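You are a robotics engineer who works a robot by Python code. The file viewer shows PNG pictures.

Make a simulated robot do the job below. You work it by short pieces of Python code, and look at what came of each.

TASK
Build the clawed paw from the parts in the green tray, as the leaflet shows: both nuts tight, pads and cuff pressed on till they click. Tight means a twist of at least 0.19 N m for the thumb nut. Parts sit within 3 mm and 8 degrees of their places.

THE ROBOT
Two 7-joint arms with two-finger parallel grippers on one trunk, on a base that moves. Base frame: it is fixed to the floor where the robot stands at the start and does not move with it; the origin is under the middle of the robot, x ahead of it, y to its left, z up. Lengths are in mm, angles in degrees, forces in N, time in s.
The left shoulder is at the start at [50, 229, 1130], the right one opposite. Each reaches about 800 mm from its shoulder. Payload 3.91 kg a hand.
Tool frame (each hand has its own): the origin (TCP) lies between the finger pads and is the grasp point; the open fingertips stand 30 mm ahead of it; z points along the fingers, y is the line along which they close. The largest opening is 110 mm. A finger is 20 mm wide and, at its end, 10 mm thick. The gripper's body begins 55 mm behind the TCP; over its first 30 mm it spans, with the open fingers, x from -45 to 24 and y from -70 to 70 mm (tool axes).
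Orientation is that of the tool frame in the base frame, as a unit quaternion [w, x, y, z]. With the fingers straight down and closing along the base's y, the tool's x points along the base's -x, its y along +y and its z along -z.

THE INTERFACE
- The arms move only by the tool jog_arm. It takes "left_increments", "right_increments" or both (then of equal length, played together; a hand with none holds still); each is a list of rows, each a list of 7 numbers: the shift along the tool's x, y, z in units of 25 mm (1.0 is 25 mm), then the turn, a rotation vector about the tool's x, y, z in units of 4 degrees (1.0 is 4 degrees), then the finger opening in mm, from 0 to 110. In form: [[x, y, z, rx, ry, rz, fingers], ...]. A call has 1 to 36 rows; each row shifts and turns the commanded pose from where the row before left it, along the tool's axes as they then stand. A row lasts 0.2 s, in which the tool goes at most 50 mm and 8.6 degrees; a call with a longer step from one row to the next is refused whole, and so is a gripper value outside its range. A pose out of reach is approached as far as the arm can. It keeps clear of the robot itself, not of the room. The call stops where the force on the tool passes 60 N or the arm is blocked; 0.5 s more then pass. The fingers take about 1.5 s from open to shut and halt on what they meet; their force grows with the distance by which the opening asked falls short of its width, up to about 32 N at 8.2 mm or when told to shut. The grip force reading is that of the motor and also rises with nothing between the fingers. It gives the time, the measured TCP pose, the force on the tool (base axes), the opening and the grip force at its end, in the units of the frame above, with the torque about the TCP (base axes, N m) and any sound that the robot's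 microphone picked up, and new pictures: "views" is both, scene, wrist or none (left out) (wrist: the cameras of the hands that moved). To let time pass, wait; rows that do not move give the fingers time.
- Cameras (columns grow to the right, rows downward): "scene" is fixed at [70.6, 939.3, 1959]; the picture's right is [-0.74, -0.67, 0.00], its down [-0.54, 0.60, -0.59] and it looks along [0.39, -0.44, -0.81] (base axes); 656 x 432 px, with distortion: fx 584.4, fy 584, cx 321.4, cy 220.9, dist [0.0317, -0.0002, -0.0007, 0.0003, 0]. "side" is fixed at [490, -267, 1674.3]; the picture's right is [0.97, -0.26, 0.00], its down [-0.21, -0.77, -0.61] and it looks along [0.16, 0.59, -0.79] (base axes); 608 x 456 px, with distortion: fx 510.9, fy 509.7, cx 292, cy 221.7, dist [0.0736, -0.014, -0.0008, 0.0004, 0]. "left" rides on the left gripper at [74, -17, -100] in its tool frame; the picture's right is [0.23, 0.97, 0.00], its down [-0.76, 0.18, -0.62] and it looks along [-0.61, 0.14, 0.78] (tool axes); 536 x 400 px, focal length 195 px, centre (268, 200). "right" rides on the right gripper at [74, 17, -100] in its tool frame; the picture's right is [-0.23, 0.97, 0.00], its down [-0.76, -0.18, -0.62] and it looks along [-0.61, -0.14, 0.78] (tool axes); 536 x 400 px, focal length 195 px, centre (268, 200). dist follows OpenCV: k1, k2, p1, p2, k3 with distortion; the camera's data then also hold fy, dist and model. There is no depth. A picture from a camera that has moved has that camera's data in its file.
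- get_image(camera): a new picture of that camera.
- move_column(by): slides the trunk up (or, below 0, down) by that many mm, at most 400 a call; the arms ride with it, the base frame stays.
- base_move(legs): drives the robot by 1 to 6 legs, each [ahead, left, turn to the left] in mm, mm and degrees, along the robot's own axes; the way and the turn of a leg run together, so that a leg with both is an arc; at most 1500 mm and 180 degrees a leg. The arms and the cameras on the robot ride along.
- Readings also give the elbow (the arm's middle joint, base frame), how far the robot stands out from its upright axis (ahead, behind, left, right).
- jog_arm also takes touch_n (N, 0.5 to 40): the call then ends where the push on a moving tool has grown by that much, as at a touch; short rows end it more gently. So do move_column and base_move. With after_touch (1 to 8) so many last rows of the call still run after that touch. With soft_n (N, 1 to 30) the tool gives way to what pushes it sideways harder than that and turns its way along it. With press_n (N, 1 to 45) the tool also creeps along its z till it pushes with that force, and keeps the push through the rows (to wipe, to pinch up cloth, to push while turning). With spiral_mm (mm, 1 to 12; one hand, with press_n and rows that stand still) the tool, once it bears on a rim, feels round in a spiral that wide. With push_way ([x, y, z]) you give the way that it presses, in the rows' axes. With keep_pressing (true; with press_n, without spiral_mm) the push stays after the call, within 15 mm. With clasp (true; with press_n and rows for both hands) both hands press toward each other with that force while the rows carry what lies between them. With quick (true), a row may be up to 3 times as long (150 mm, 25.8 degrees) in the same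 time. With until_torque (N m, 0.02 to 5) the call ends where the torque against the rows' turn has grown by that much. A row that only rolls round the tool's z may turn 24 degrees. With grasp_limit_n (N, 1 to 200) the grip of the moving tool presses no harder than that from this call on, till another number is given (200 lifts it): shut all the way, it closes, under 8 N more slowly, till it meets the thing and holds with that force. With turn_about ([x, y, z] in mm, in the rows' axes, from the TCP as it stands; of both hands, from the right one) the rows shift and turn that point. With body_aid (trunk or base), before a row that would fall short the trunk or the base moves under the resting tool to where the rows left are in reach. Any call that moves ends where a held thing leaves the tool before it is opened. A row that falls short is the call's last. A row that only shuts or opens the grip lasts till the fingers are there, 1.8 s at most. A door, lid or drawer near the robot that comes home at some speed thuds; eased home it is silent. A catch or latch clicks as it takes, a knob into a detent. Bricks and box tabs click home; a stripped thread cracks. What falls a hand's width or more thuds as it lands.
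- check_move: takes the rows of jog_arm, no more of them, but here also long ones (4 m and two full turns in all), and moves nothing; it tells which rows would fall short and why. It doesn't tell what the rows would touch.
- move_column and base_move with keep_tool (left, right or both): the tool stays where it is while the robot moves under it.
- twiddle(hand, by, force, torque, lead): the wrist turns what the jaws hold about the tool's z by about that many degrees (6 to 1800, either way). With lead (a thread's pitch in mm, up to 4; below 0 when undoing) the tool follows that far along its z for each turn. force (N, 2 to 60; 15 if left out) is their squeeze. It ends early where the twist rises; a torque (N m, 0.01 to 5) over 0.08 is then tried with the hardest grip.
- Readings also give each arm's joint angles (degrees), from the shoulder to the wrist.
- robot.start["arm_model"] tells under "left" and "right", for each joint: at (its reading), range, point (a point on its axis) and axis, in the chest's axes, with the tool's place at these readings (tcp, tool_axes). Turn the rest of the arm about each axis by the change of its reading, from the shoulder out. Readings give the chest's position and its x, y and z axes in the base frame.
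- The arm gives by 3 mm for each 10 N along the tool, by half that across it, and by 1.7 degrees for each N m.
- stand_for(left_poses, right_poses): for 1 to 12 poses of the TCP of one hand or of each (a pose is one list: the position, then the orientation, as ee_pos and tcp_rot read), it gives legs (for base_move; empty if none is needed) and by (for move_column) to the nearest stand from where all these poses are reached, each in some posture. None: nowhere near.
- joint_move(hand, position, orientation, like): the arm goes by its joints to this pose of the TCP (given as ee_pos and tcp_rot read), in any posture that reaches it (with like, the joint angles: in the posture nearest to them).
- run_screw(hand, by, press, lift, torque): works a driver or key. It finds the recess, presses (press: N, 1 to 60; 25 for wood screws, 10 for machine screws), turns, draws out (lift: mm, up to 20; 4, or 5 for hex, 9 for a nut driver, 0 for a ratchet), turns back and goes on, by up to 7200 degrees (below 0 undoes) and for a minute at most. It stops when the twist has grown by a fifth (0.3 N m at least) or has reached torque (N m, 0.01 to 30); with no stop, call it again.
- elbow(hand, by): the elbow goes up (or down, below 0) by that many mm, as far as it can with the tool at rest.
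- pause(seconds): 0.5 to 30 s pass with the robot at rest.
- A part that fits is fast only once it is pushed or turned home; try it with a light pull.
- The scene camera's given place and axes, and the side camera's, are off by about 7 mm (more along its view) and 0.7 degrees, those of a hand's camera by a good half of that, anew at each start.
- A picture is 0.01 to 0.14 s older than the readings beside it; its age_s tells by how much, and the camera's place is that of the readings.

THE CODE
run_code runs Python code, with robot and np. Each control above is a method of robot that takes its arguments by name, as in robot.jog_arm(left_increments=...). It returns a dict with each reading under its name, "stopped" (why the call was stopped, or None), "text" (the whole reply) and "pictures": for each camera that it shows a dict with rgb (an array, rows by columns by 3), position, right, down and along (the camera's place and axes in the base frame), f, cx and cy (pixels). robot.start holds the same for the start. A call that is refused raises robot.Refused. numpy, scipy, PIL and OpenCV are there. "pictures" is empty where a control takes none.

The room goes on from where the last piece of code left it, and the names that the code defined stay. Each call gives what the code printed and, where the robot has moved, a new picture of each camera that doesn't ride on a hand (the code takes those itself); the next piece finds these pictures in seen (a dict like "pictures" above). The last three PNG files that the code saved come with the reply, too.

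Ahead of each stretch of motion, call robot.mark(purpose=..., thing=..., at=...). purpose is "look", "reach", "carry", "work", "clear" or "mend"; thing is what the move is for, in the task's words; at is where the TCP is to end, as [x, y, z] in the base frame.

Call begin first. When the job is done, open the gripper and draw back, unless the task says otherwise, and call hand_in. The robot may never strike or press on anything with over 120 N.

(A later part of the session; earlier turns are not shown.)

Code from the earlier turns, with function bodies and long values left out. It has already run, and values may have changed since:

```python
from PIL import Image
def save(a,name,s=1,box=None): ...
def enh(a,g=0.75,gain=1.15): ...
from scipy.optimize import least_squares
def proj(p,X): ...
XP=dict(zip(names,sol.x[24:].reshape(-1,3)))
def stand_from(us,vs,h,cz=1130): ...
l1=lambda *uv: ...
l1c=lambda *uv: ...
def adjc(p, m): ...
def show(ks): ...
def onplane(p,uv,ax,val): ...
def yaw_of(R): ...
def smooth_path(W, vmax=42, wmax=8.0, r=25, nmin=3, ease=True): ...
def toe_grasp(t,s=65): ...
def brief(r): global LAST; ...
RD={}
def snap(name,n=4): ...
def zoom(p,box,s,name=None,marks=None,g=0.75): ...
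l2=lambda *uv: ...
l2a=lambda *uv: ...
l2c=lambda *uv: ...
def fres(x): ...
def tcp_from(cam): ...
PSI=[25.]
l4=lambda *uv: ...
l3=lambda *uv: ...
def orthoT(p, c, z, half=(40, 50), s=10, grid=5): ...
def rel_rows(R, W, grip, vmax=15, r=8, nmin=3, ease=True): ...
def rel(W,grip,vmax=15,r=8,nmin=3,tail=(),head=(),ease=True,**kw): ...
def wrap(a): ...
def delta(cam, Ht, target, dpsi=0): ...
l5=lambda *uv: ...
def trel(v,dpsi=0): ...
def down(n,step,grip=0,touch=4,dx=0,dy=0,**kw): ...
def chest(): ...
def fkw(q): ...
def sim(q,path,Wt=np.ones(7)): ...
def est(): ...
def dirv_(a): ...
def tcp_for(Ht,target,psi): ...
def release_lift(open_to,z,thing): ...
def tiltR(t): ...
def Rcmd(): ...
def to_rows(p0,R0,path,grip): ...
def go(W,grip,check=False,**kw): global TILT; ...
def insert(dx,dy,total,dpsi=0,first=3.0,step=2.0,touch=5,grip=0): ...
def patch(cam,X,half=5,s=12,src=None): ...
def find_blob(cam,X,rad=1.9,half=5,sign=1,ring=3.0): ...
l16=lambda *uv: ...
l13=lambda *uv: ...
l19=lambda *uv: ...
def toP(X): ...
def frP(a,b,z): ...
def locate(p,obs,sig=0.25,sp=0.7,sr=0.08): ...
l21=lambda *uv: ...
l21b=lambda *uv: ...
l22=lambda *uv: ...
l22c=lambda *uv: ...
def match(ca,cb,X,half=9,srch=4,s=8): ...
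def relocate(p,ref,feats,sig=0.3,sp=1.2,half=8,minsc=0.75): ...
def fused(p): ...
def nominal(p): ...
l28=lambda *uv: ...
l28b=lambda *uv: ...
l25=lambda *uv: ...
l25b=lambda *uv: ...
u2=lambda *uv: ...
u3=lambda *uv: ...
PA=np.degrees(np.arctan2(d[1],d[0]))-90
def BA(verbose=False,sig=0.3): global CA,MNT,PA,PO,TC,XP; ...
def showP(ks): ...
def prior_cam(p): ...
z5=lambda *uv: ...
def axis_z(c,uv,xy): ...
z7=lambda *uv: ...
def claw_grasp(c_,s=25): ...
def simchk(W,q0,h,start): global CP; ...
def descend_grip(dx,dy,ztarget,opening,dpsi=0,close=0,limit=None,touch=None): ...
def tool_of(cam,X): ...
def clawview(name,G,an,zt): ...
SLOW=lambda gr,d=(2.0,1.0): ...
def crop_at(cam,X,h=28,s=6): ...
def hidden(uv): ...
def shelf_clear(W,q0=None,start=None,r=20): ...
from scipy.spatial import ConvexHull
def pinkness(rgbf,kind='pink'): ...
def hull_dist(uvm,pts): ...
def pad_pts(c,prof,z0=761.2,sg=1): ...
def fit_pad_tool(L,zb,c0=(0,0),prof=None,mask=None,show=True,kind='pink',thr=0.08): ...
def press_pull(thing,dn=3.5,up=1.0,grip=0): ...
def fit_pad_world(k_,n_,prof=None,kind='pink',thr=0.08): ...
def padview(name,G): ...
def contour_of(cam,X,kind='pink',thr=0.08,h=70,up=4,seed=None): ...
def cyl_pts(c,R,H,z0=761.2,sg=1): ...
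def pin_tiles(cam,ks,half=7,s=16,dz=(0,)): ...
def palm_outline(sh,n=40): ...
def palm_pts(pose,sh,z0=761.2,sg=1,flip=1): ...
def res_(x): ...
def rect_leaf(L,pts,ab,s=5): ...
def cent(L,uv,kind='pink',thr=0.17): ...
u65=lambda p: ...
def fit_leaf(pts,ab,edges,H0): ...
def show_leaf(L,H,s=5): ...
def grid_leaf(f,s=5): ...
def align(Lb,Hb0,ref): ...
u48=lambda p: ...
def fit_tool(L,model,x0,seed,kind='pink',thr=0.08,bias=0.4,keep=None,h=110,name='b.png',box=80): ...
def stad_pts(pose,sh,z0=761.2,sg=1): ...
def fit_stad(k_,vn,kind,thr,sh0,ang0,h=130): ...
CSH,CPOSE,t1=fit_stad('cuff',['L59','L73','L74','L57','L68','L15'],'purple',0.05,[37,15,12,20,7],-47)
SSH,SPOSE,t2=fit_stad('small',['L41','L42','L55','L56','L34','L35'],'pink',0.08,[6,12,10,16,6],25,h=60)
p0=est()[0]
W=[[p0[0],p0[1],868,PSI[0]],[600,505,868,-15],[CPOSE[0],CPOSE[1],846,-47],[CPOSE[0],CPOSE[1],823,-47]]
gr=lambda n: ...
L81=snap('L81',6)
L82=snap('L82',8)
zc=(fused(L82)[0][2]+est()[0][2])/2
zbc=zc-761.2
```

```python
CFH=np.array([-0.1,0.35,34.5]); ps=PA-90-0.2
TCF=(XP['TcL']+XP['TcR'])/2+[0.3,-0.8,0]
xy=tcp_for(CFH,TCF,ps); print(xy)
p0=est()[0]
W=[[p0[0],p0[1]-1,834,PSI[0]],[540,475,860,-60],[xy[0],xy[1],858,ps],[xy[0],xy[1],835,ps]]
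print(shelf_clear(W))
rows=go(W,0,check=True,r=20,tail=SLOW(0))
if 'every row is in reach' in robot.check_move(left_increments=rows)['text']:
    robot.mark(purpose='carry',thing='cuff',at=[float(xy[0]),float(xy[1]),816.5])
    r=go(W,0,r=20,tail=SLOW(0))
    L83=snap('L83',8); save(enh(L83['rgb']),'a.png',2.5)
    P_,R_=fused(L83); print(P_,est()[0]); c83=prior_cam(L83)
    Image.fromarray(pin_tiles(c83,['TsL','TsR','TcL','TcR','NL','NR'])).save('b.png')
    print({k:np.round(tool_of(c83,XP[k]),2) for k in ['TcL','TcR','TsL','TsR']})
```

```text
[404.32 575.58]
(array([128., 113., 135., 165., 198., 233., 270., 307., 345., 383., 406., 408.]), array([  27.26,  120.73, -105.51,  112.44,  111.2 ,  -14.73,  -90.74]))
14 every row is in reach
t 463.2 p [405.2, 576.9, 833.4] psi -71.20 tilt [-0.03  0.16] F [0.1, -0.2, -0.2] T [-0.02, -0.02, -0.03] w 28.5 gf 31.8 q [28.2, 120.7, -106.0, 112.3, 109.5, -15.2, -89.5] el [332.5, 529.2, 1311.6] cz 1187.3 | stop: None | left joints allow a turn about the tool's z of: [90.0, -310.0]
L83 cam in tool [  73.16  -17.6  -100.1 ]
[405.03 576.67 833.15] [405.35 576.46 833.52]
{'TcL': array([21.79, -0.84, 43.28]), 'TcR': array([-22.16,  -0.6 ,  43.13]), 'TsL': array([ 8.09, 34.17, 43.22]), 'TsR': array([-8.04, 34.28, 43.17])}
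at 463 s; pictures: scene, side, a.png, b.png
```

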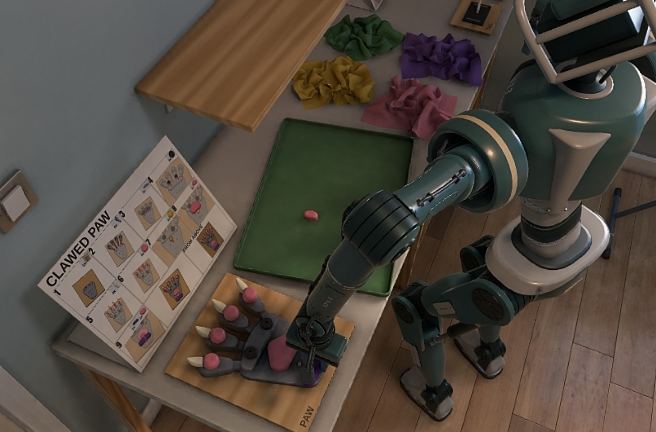

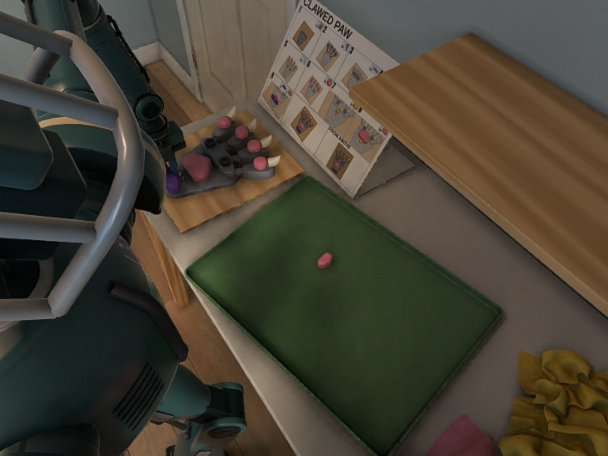

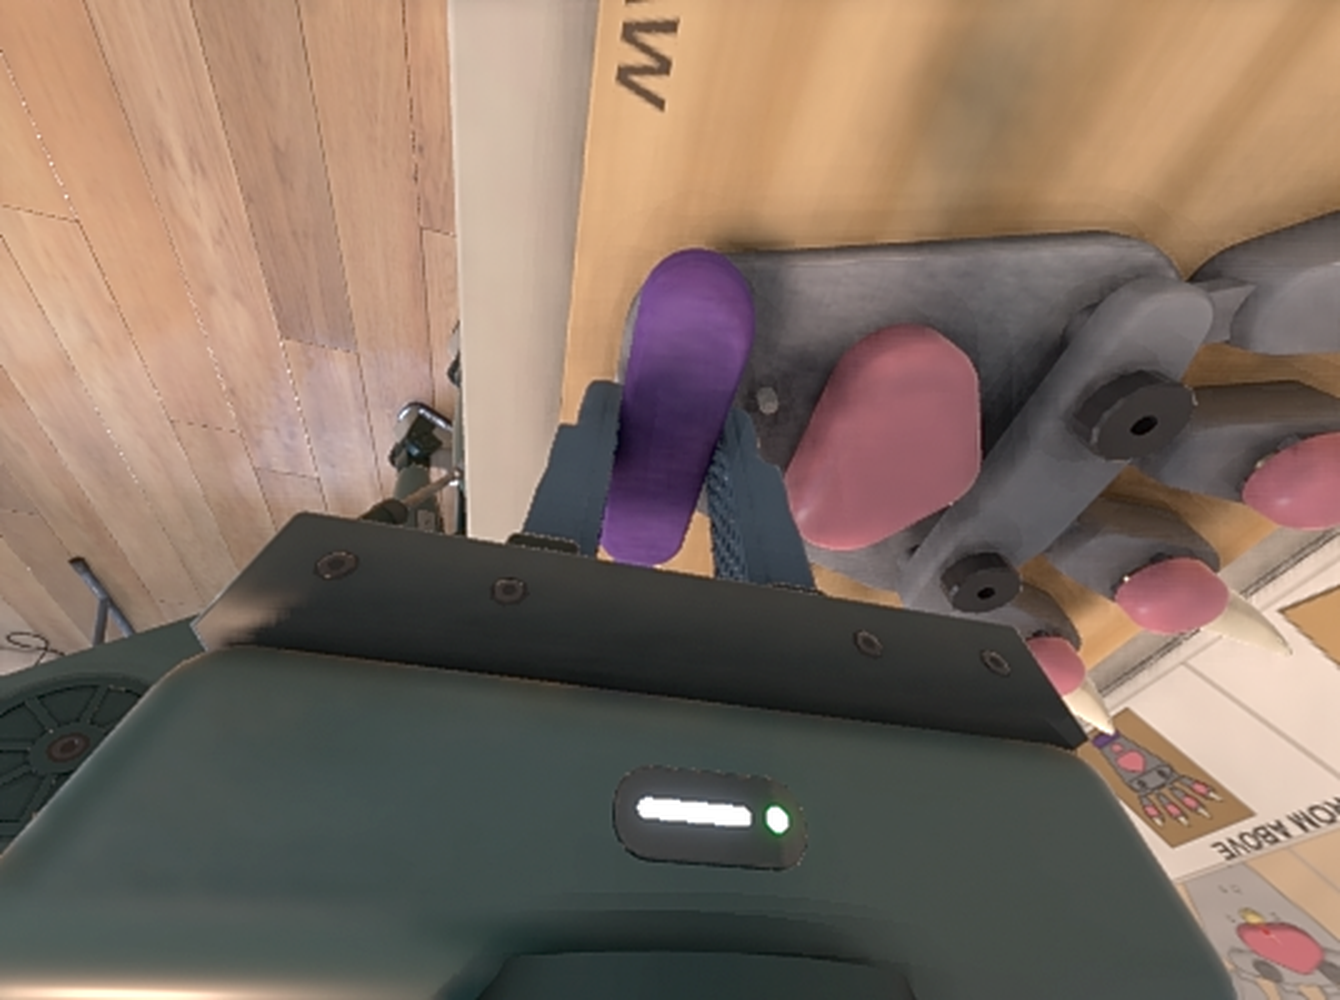

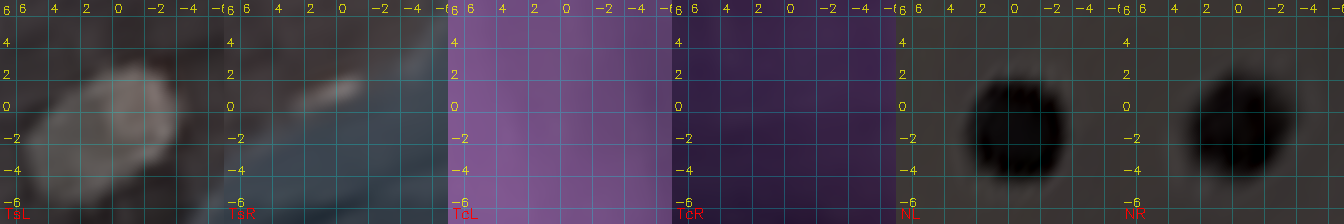

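```python
robot.mark(purpose='work',thing='cuff',at=[float(xy[0]),float(xy[1]),816.5])
r=insert(-1.1,-0.7,21,first=4,step=2,touch=5)
print(est()[0])
L84=snap('L84',6); save(enh(L84['rgb']),'a.png',2.5); c84=prior_cam(L84)
Image.fromarray(pin_tiles(c84,['TsL','TsR','NL','NR'])).save('b.png')
print({k:np.round(tool_of(c84,XP[k]),2) for k in ['TcL','TcR','TsL','TsR']})
```

```text
t 465.3 p [404.3, 574.0, 823.9] psi -71.20 tilt [-0.12  0.23] F [-0.3, 0.5, 0.7] T [0.01, 0.06, 0.01] w 28.5 gf 32.0 q [26.8, 118.8, -106.1, 111.7, 108.1, -13.4, -87.4] el [338.6, 534.1, 1304.4] cz 1187.3 | stop: stopped in row 8 (left hand): the force on the tool changed by as much as was asked; the commanded pose now lies on the row's line, as far along as the tool got | left joints allow a turn about the tool's z of: [90.0, -310.0] / stopped in row 8 (left hand): the force on the tool changed by as much as was asked; the commanded pose now lies on the row's line, as far along as the tool got
[404.46 574.14 824.12]
L84 cam in tool [  73.64  -17.4  -100.56]
{'TcL': array([23.99,  0.96, 34.05]), 'TcR': array([-19.95,   1.2 ,  33.84]), 'TsL': array([10.3 , 35.97, 33.9 ]), 'TsR': array([-5.83, 36.08, 33.82])}
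at 465 s; pictures: scene, side, a.png, b.png
```

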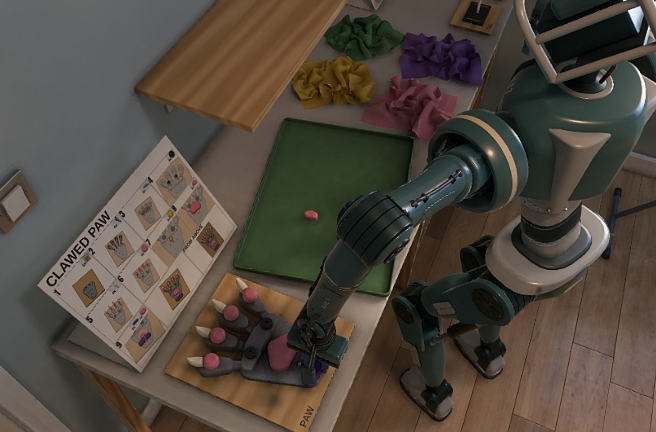

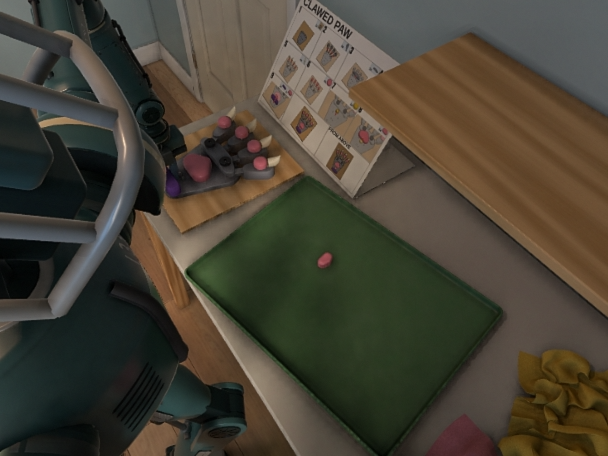

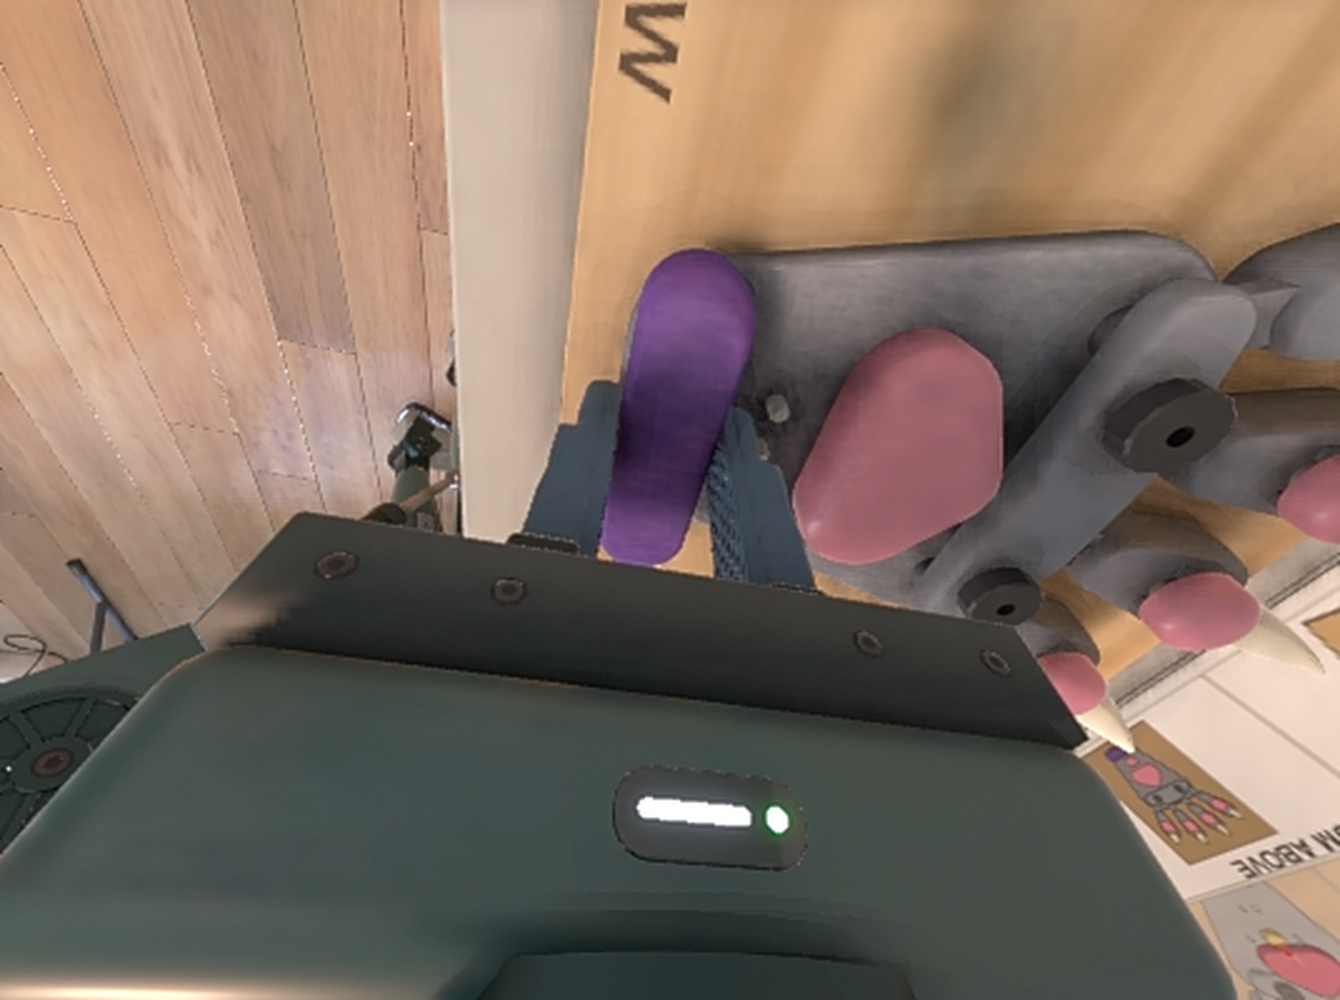

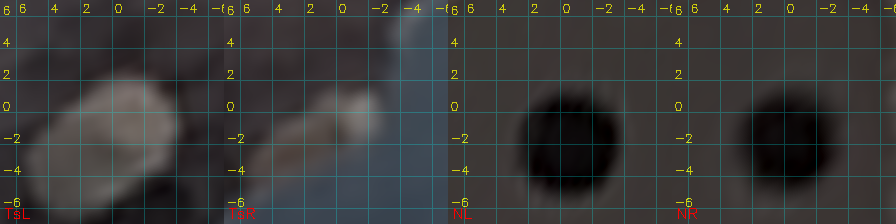

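```python
rows=[[1.0/25,0.45/25,0,0,0,0,0],[0,0,0.5/25,0,0,0,0],[0,0,1.0/25,0,0,0,0]]+[[0,0,2.0/25,0,0,0,0]]*5
r=brief(robot.jog_arm(left_increments=rows,touch_n=5,views='none'))
print(est()[0])
L85=snap('L85',6); save(enh(L85['rgb']),'a.png',2.5); c85=prior_cam(L85)
Image.fromarray(pin_tiles(c85,['TsL','TsR','NL','NR'])).save('b.png')
print({k:np.round(tool_of(c85,XP[k]),2) for k in ['TcL','TcR','TsL','TsR']})
```

```text
t 466.7 p [404.9, 575.7, 823.8] psi -71.20 tilt [-0.03  0.16] F [0.1, 0.4, 0.5] T [0.04, 0.02, 0.01] w 28.5 gf 31.8 q [27.7, 118.8, -106.8, 111.3, 108.6, -13.7, -88.3] el [338.7, 534.2, 1300.9] cz 1187.3 | stop: stopped in row 5 (left hand): the force on the tool changed by as much as was asked; the commanded pose now lies on the row's line, as far along as the tool got | left joints allow a turn about the tool's z of: [90.0, -310.0] / stopped in row 5 (left hand): the force on the tool changed by as much as was asked; the commanded pose now lies on the row's line, as far along as the tool got
[404.32 575.83 823.75]
L85 cam in tool [  74.78  -18.32 -100.3 ]
{'TcL': array([22.08,  0.28, 33.77]), 'TcR': array([-21.86,   0.54,  33.65]), 'TsL': array([ 8.41, 35.3 , 33.69]), 'TsR': array([-7.73, 35.42, 33.64])}
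at 467 s; pictures: scene, side, a.png, b.png
```

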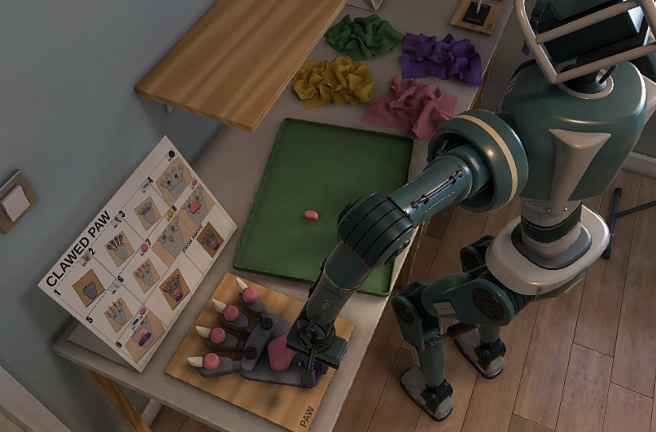

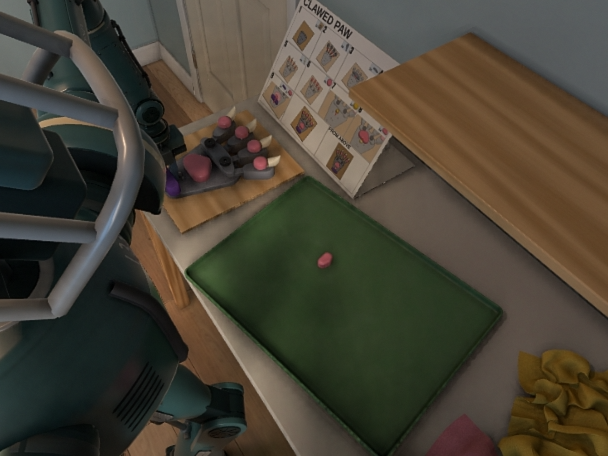

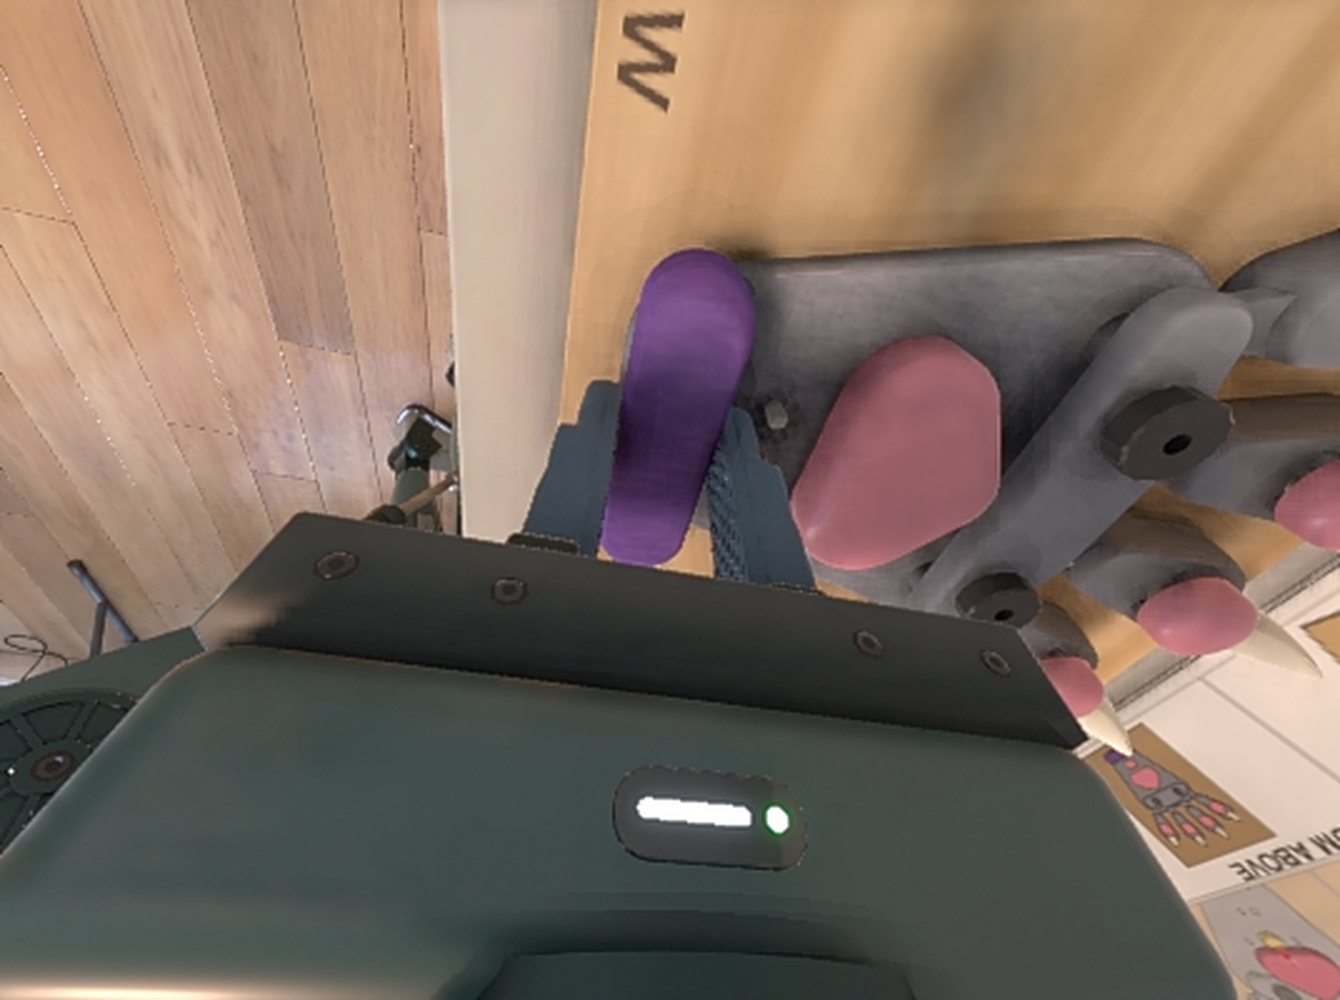

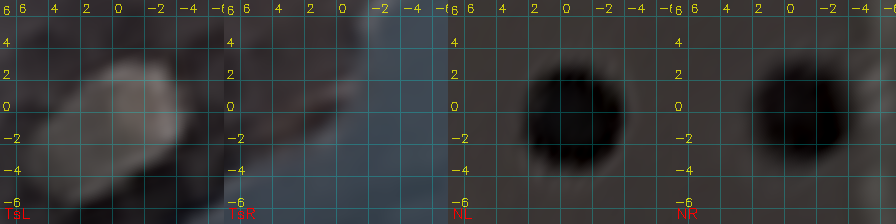

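```python
rows=[[-0.2/25,0.09/25,0,0,0,0,0]]*6+[[0,0,0,0,0,0,0]]*5
r=brief(robot.jog_arm(left_increments=rows,press_n=6,views='none'))
print(est()[0])
L86=snap('L86',6); save(enh(L86['rgb']),'a.png',2.5); c86=prior_cam(L86)
Image.fromarray(pin_tiles(c86,['TsL','TsR','NL','NR'])).save('b.png')
print({k:np.round(tool_of(c86,XP[k]),2) for k in ['TcL','TcR','TsL','TsR']})
```

```text
t 469.1 p [405.2, 575.9, 823.6] psi -71.20 tilt [-0.25  0.04] F [-1.1, -1.6, 5.5] T [0.1, 0.09, 0.06] w 28.5 gf 31.9 q [28.3, 118.7, -107.0, 111.0, 109.2, -14.2, -88.7] el [336.7, 533.3, 1302.7] cz 1186.9 | stop: None | left joints allow a turn about the tool's z of: [90.0, -310.0]
[404.92 576.07 823.35]
L86 cam in tool [  74.74  -18.86 -100.27]
{'TcL': array([22.07,  0.25, 33.56]), 'TcR': array([-21.87,   0.42,  33.5 ]), 'TsL': array([ 8.32, 35.24, 33.37]), 'TsR': array([-7.82, 35.33, 33.34])}
at 469 s; pictures: scene, side, a.png, b.png
```

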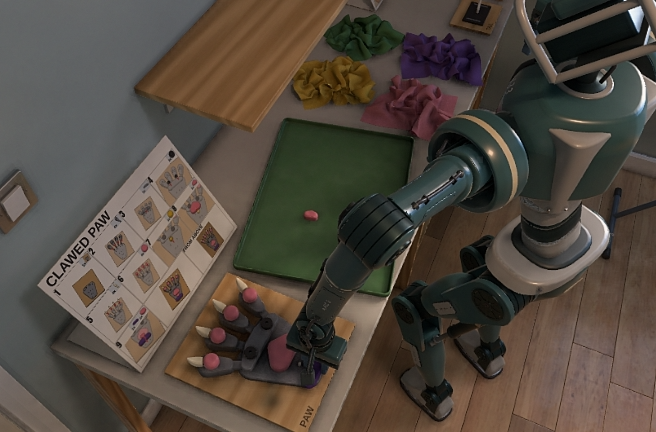

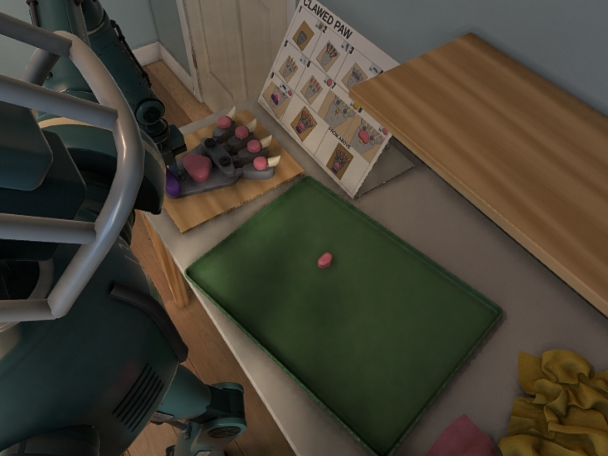

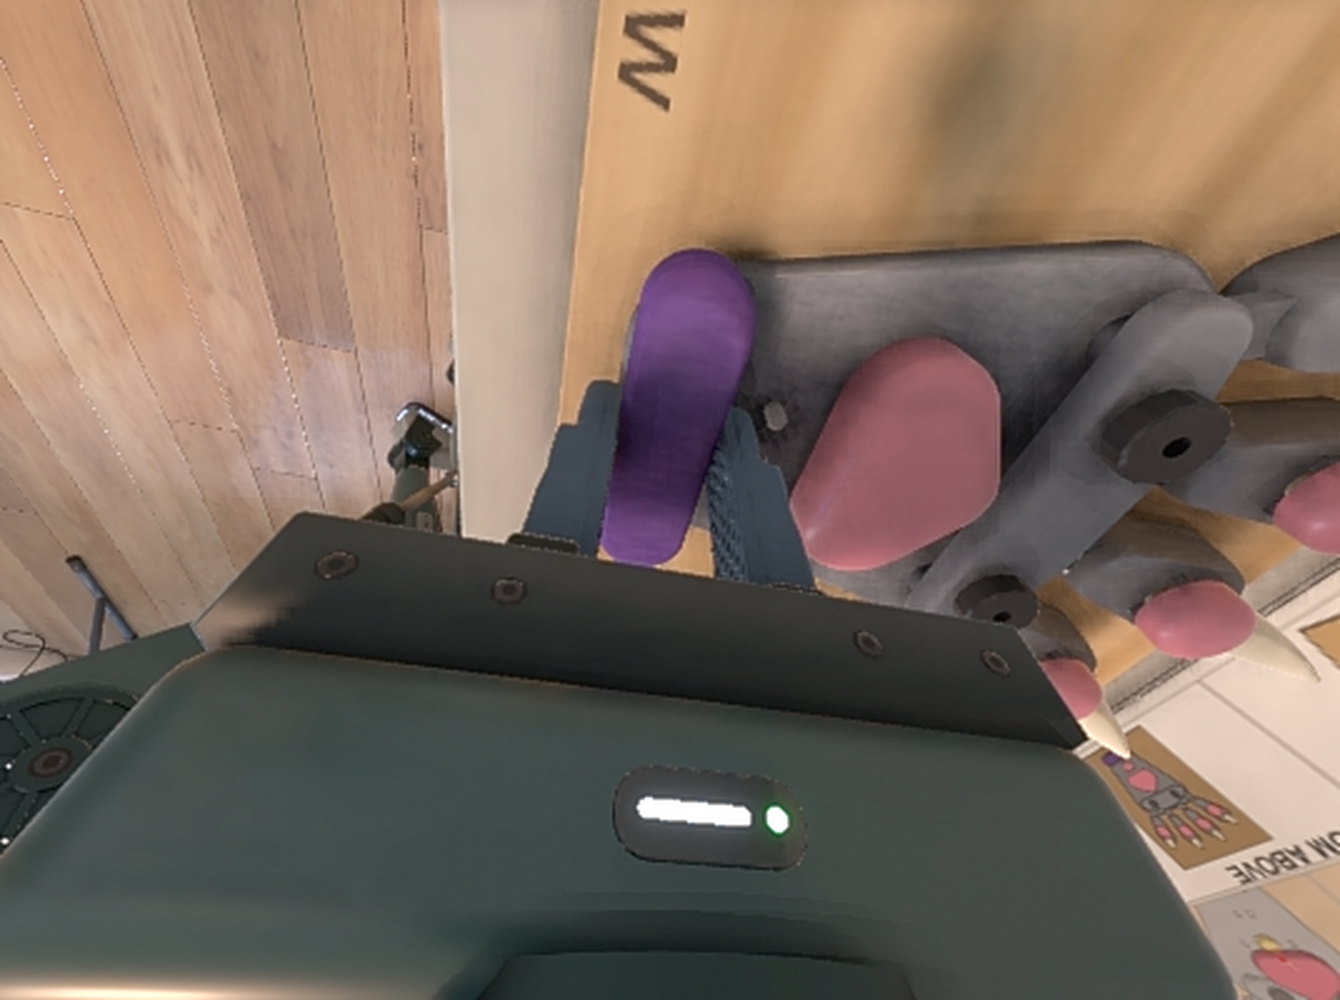

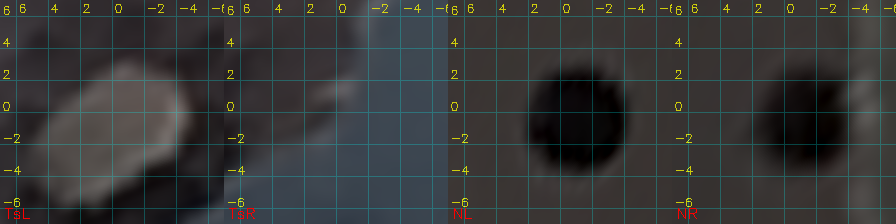

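```python
r=brief(robot.jog_arm(left_increments=[[0,0,0,0,0,0,0]]*3,press_n=14,spiral_mm=3,views='none'))
print(est()[0])
L87=snap('L87',6); save(enh(L87['rgb']),'a.png',2.5); c87=prior_cam(L87)
Image.fromarray(pin_tiles(c87,['TsL','TsR','NL','NR'])).save('b.png')
print({k:np.round(tool_of(c87,XP[k]),2) for k in ['TcL','TcR','TsL','TsR']})
```

```text
t 475.8 p [403.4, 575.9, 822.5] psi -69.94 tilt [1.3  1.47] F [0.9, 0.7, 0.7] T [0.05, -0.02, -0.07] w 28.5 gf 32.0 q [24.7, 118.7, -106.0, 112.3, 105.2, -9.6, -83.0] el [343.1, 532.0, 1305.9] cz 1186.7 | stop: stopped in row 3 (left hand): it sank and bears again, or is held from two sides; the commanded pose is now the measured one | left joints allow a turn about the tool's z of: [90.0, -310.0] / the left tool went since the first touch: [-0.9, -0.7, 0.2] / stopped in row 3 (left hand): it sank and bears again, or is held from two sides; the commanded pose is now the measured one
[403.7  575.96 823.22]
L87 cam in tool [  74.03  -17.69 -100.79]
{'TcL': array([21.39,  0.75, 33.06]), 'TcR': array([-22.55,   0.02,  32.36]), 'TsL': array([ 6.91, 35.44, 33.85]), 'TsR': array([-9.22, 35.2 , 33.59])}
at 476 s; pictures: scene, side, a.png, b.png
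```

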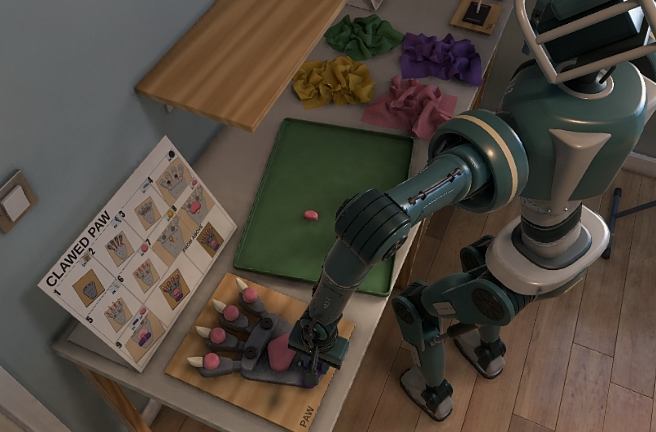

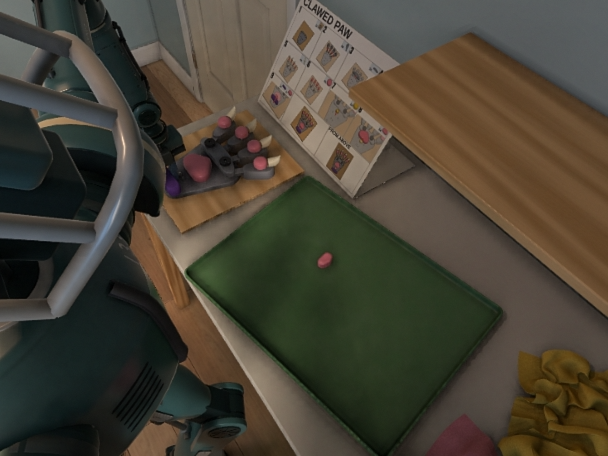

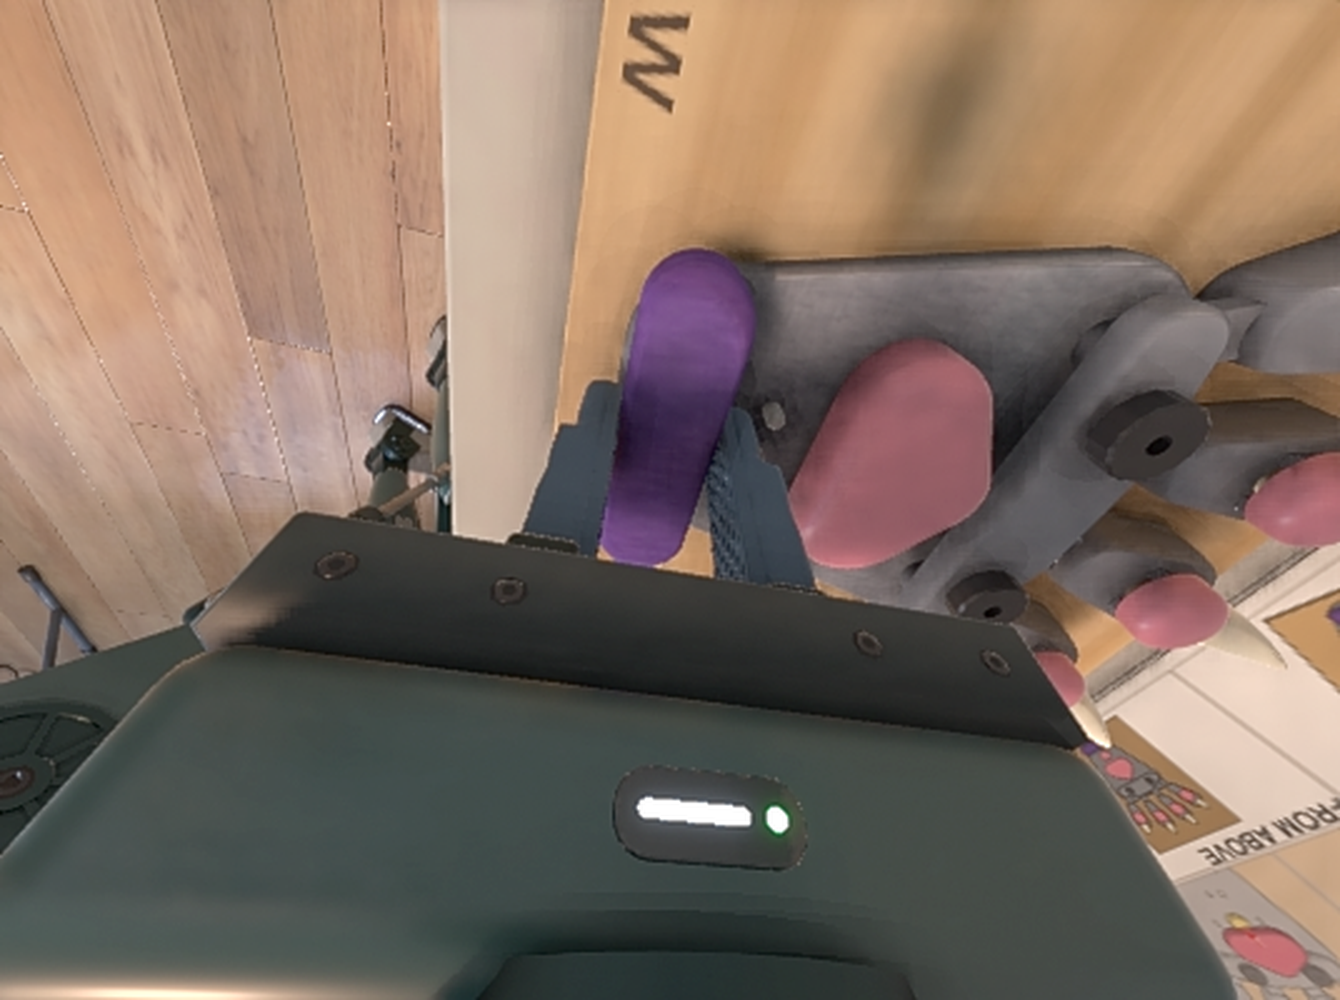

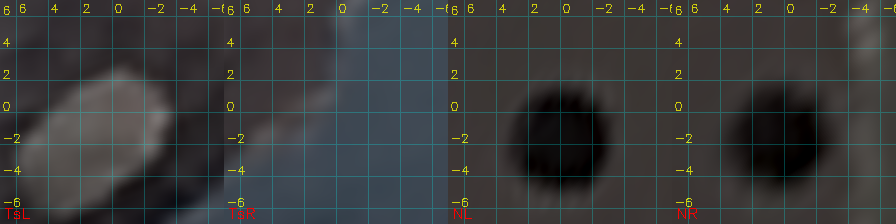

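```python
c4_=prior_cam(RD['L4'])
tl=[]
for n_ in ['L4','L5','L11','L15','L18']:
    try:
        tl.append(orthoT(RD[n_],(60,0),14,half=(12,25),s=11,grid=2))
    except Exception as e: print(n_,e)
Image.fromarray(np.hstack(tl)).save('a.png')
rows_=[]
for n_ in ['L75','L76','L79','L80']:
    rows_.append(pin_tiles(prior_cam(RD[n_]),['TcL','TcR','TsL','TsR'],half=7,s=18))
Image.fromarray(np.vstack(rows_)).save('b.png')
zoom(RD['L4'],(200,0,330,110),9,'c.png')
```

```text
at 476 s; pictures: a.png, b.png, c.png
```

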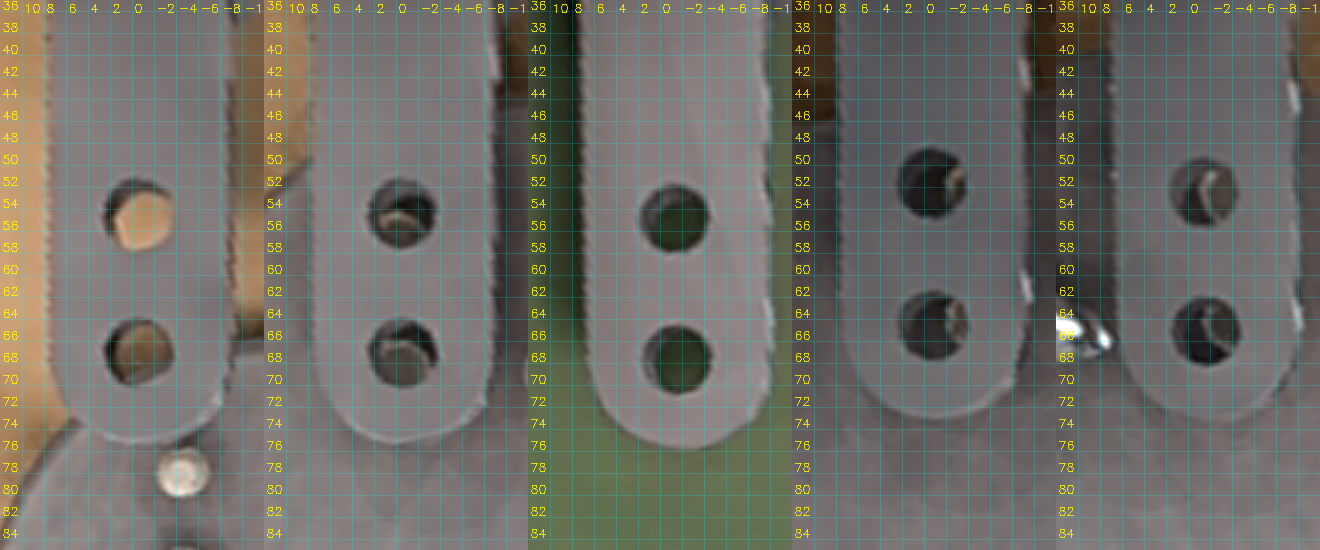

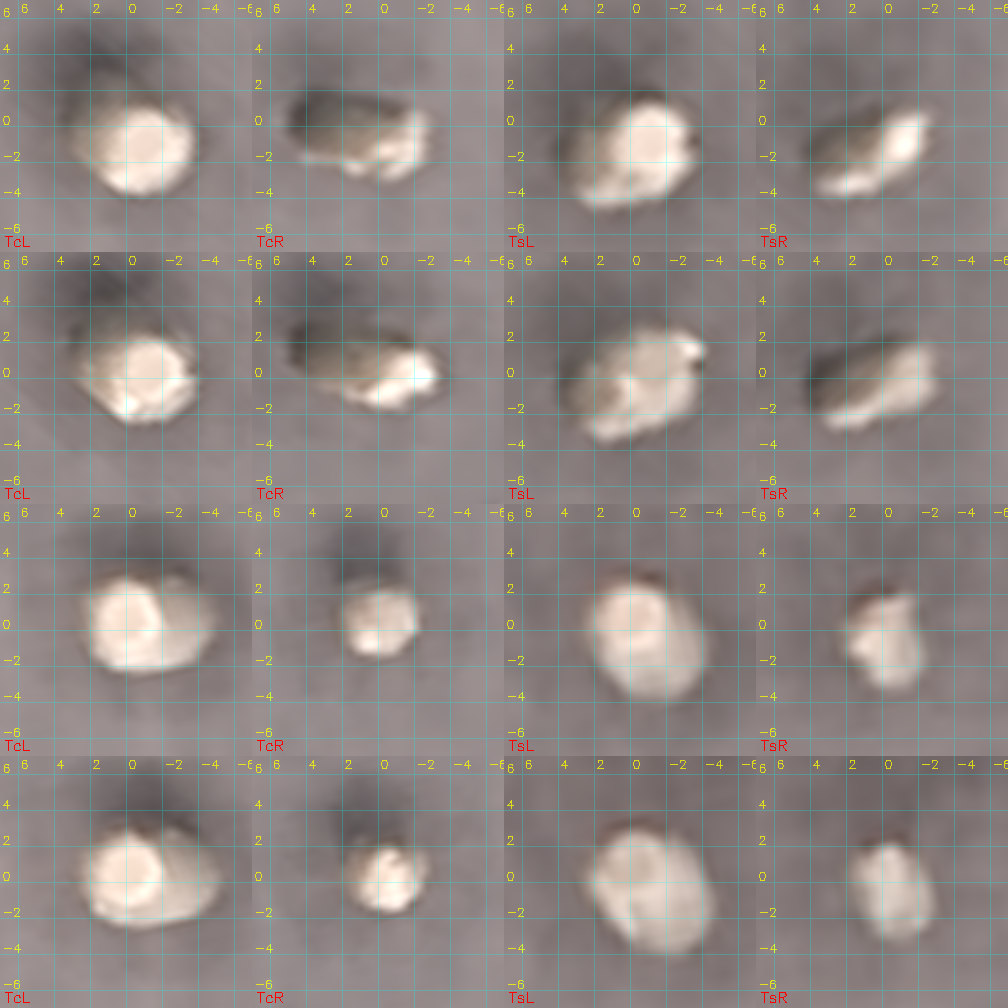

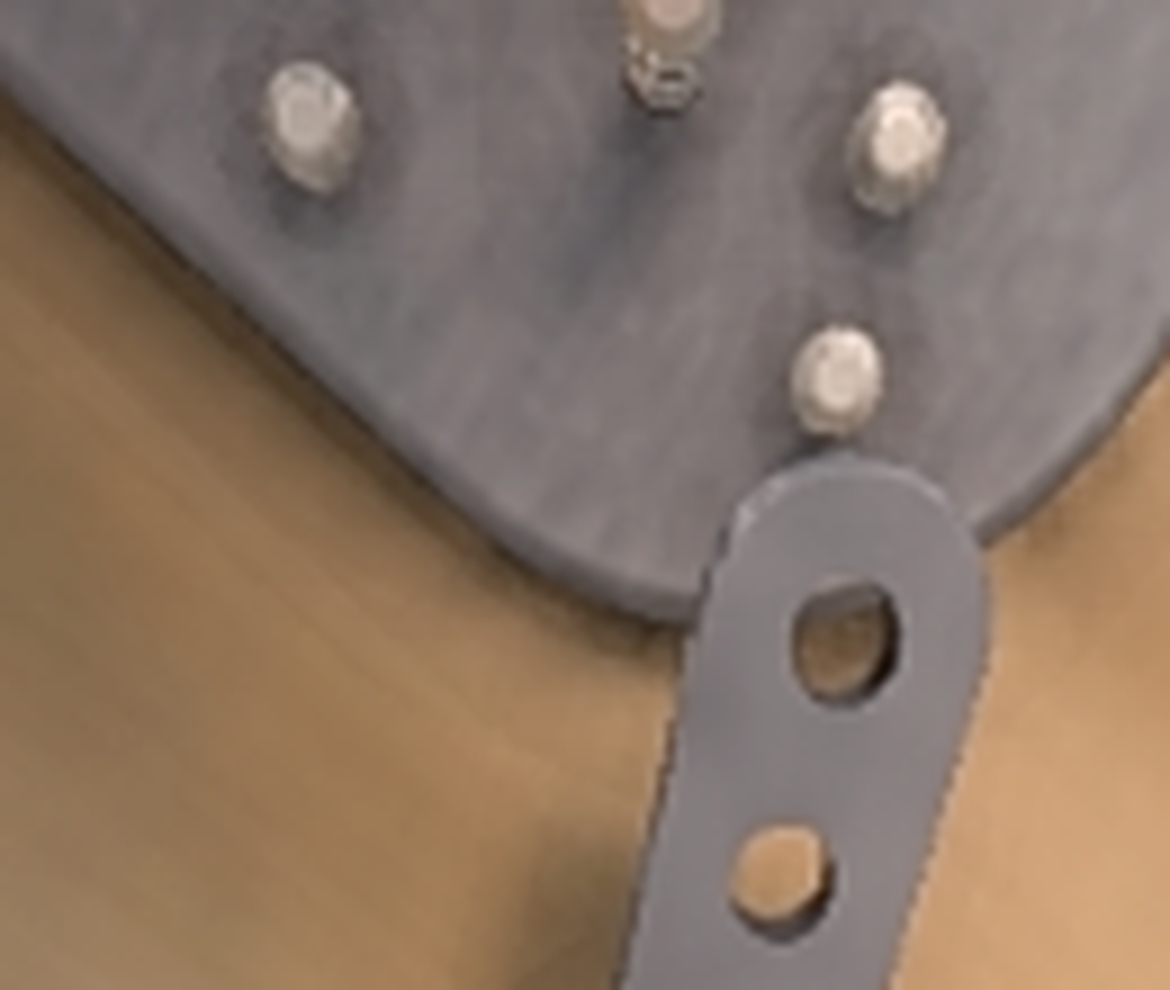

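```python
TILT=np.degrees(est()[1][:2,2]); print(TILT); PSI[0]=-70.0
CFH=np.array([-0.3,0.35,34.5]); ps=PA+90-0.3
TCF=(XP['TcL']+XP['TcR'])/2+[0.3,-0.8,0]
xy=tcp_for(CFH,TCF,ps); print(xy)
p0=est()[0]
W=[[p0[0],p0[1],845,-70],[xy[0],xy[1],846,ps],[xy[0],xy[1],833.5,ps]]
pth=smooth_path([[*p0,-70]]+W,r=8); print(np.round(pth[:5],1),np.round(pth[-5:],1))
```

```text
[1.3  1.44]
[405.11 575.43]
[[403.7 576.  835.7 -70. ]
 [403.7 575.9 840.4 -64.5]
 [403.8 575.9 842.  -56.6]
 [403.9 575.9 843.  -48.7]
 [403.9 575.9 843.7 -40.8]] [[404.9 575.5 844.3  86. ]
 [405.  575.5 843.7  93.9]
 [405.1 575.4 842.7 101.9]
 [405.1 575.4 841.  107.6]
 [405.1 575.4 833.5 108.8]]
at 476 s; pictures: none, as the robot has not moved
```

```python
T0=TILT.copy()
rows=go(W,0,check=True,r=8,tail=SLOW(0,(1.5,1.0)))
if 'every row is in reach' in robot.check_move(left_increments=rows)['text']:
    robot.mark(purpose='mend',thing='cuff',at=[float(xy[0]),float(xy[1]),816.5])
    r=go(W,0,r=8,tail=SLOW(0,(1.5,1.0)))
    L88=snap('L88',8); save(enh(L88['rgb']),'a.png',2.5)
    P_,R_=fused(L88); print(P_,est()[0]); c88=prior_cam(L88)
    Image.fromarray(pin_tiles(c88,['TsL','TsR','NL','NR'])).save('b.png')
    print({k:np.round(tool_of(c88,XP[k]),2) for k in ['TcL','TcR','TsL','TsR']})
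    cp=fit_tool(L88,lambda x: stad_pts(x,CSH,34.5,-1),[0.5,0.5,0.3],[20,0,14],kind='purple',thr=0.12,box=90,name='c.png',keep=lambda ct: ct[:,1]<150)
```

```text
27 every row is in reach
t 481.4 p [405.3, 573.9, 832.0] psi 108.64 tilt [ 0.12 -0.23] F [1.0, 0.5, -0.3] T [-0.02, 0.0, -0.03] w 28.5 gf 31.9 q [11.4, 119.0, -97.5, 112.4, 143.3, -7.8, 61.9] el [373.4, 527.2, 1317.6] cz 1186.5 | stop: None | left joints allow a turn about the tool's z of: [270.0, -130.0]
L88 cam in tool [ 71.65 -17.2  -99.37]
[405.02 574.82 831.42] [405.55 574.23 831.33]
{'TcL': array([-23.81,   0.32,  41.39]), 'TcR': array([20.13,  0.03, 41.54]), 'TsL': array([-10.16, -34.71,  41.47]), 'TsR': array([  5.98, -34.84,  41.53])}
fit [-0.31  0.19 -0.11] inliers 127 / 159 med -0.11079362994413489
at 481 s; pictures: scene, side, a.png, b.png, c.png
```

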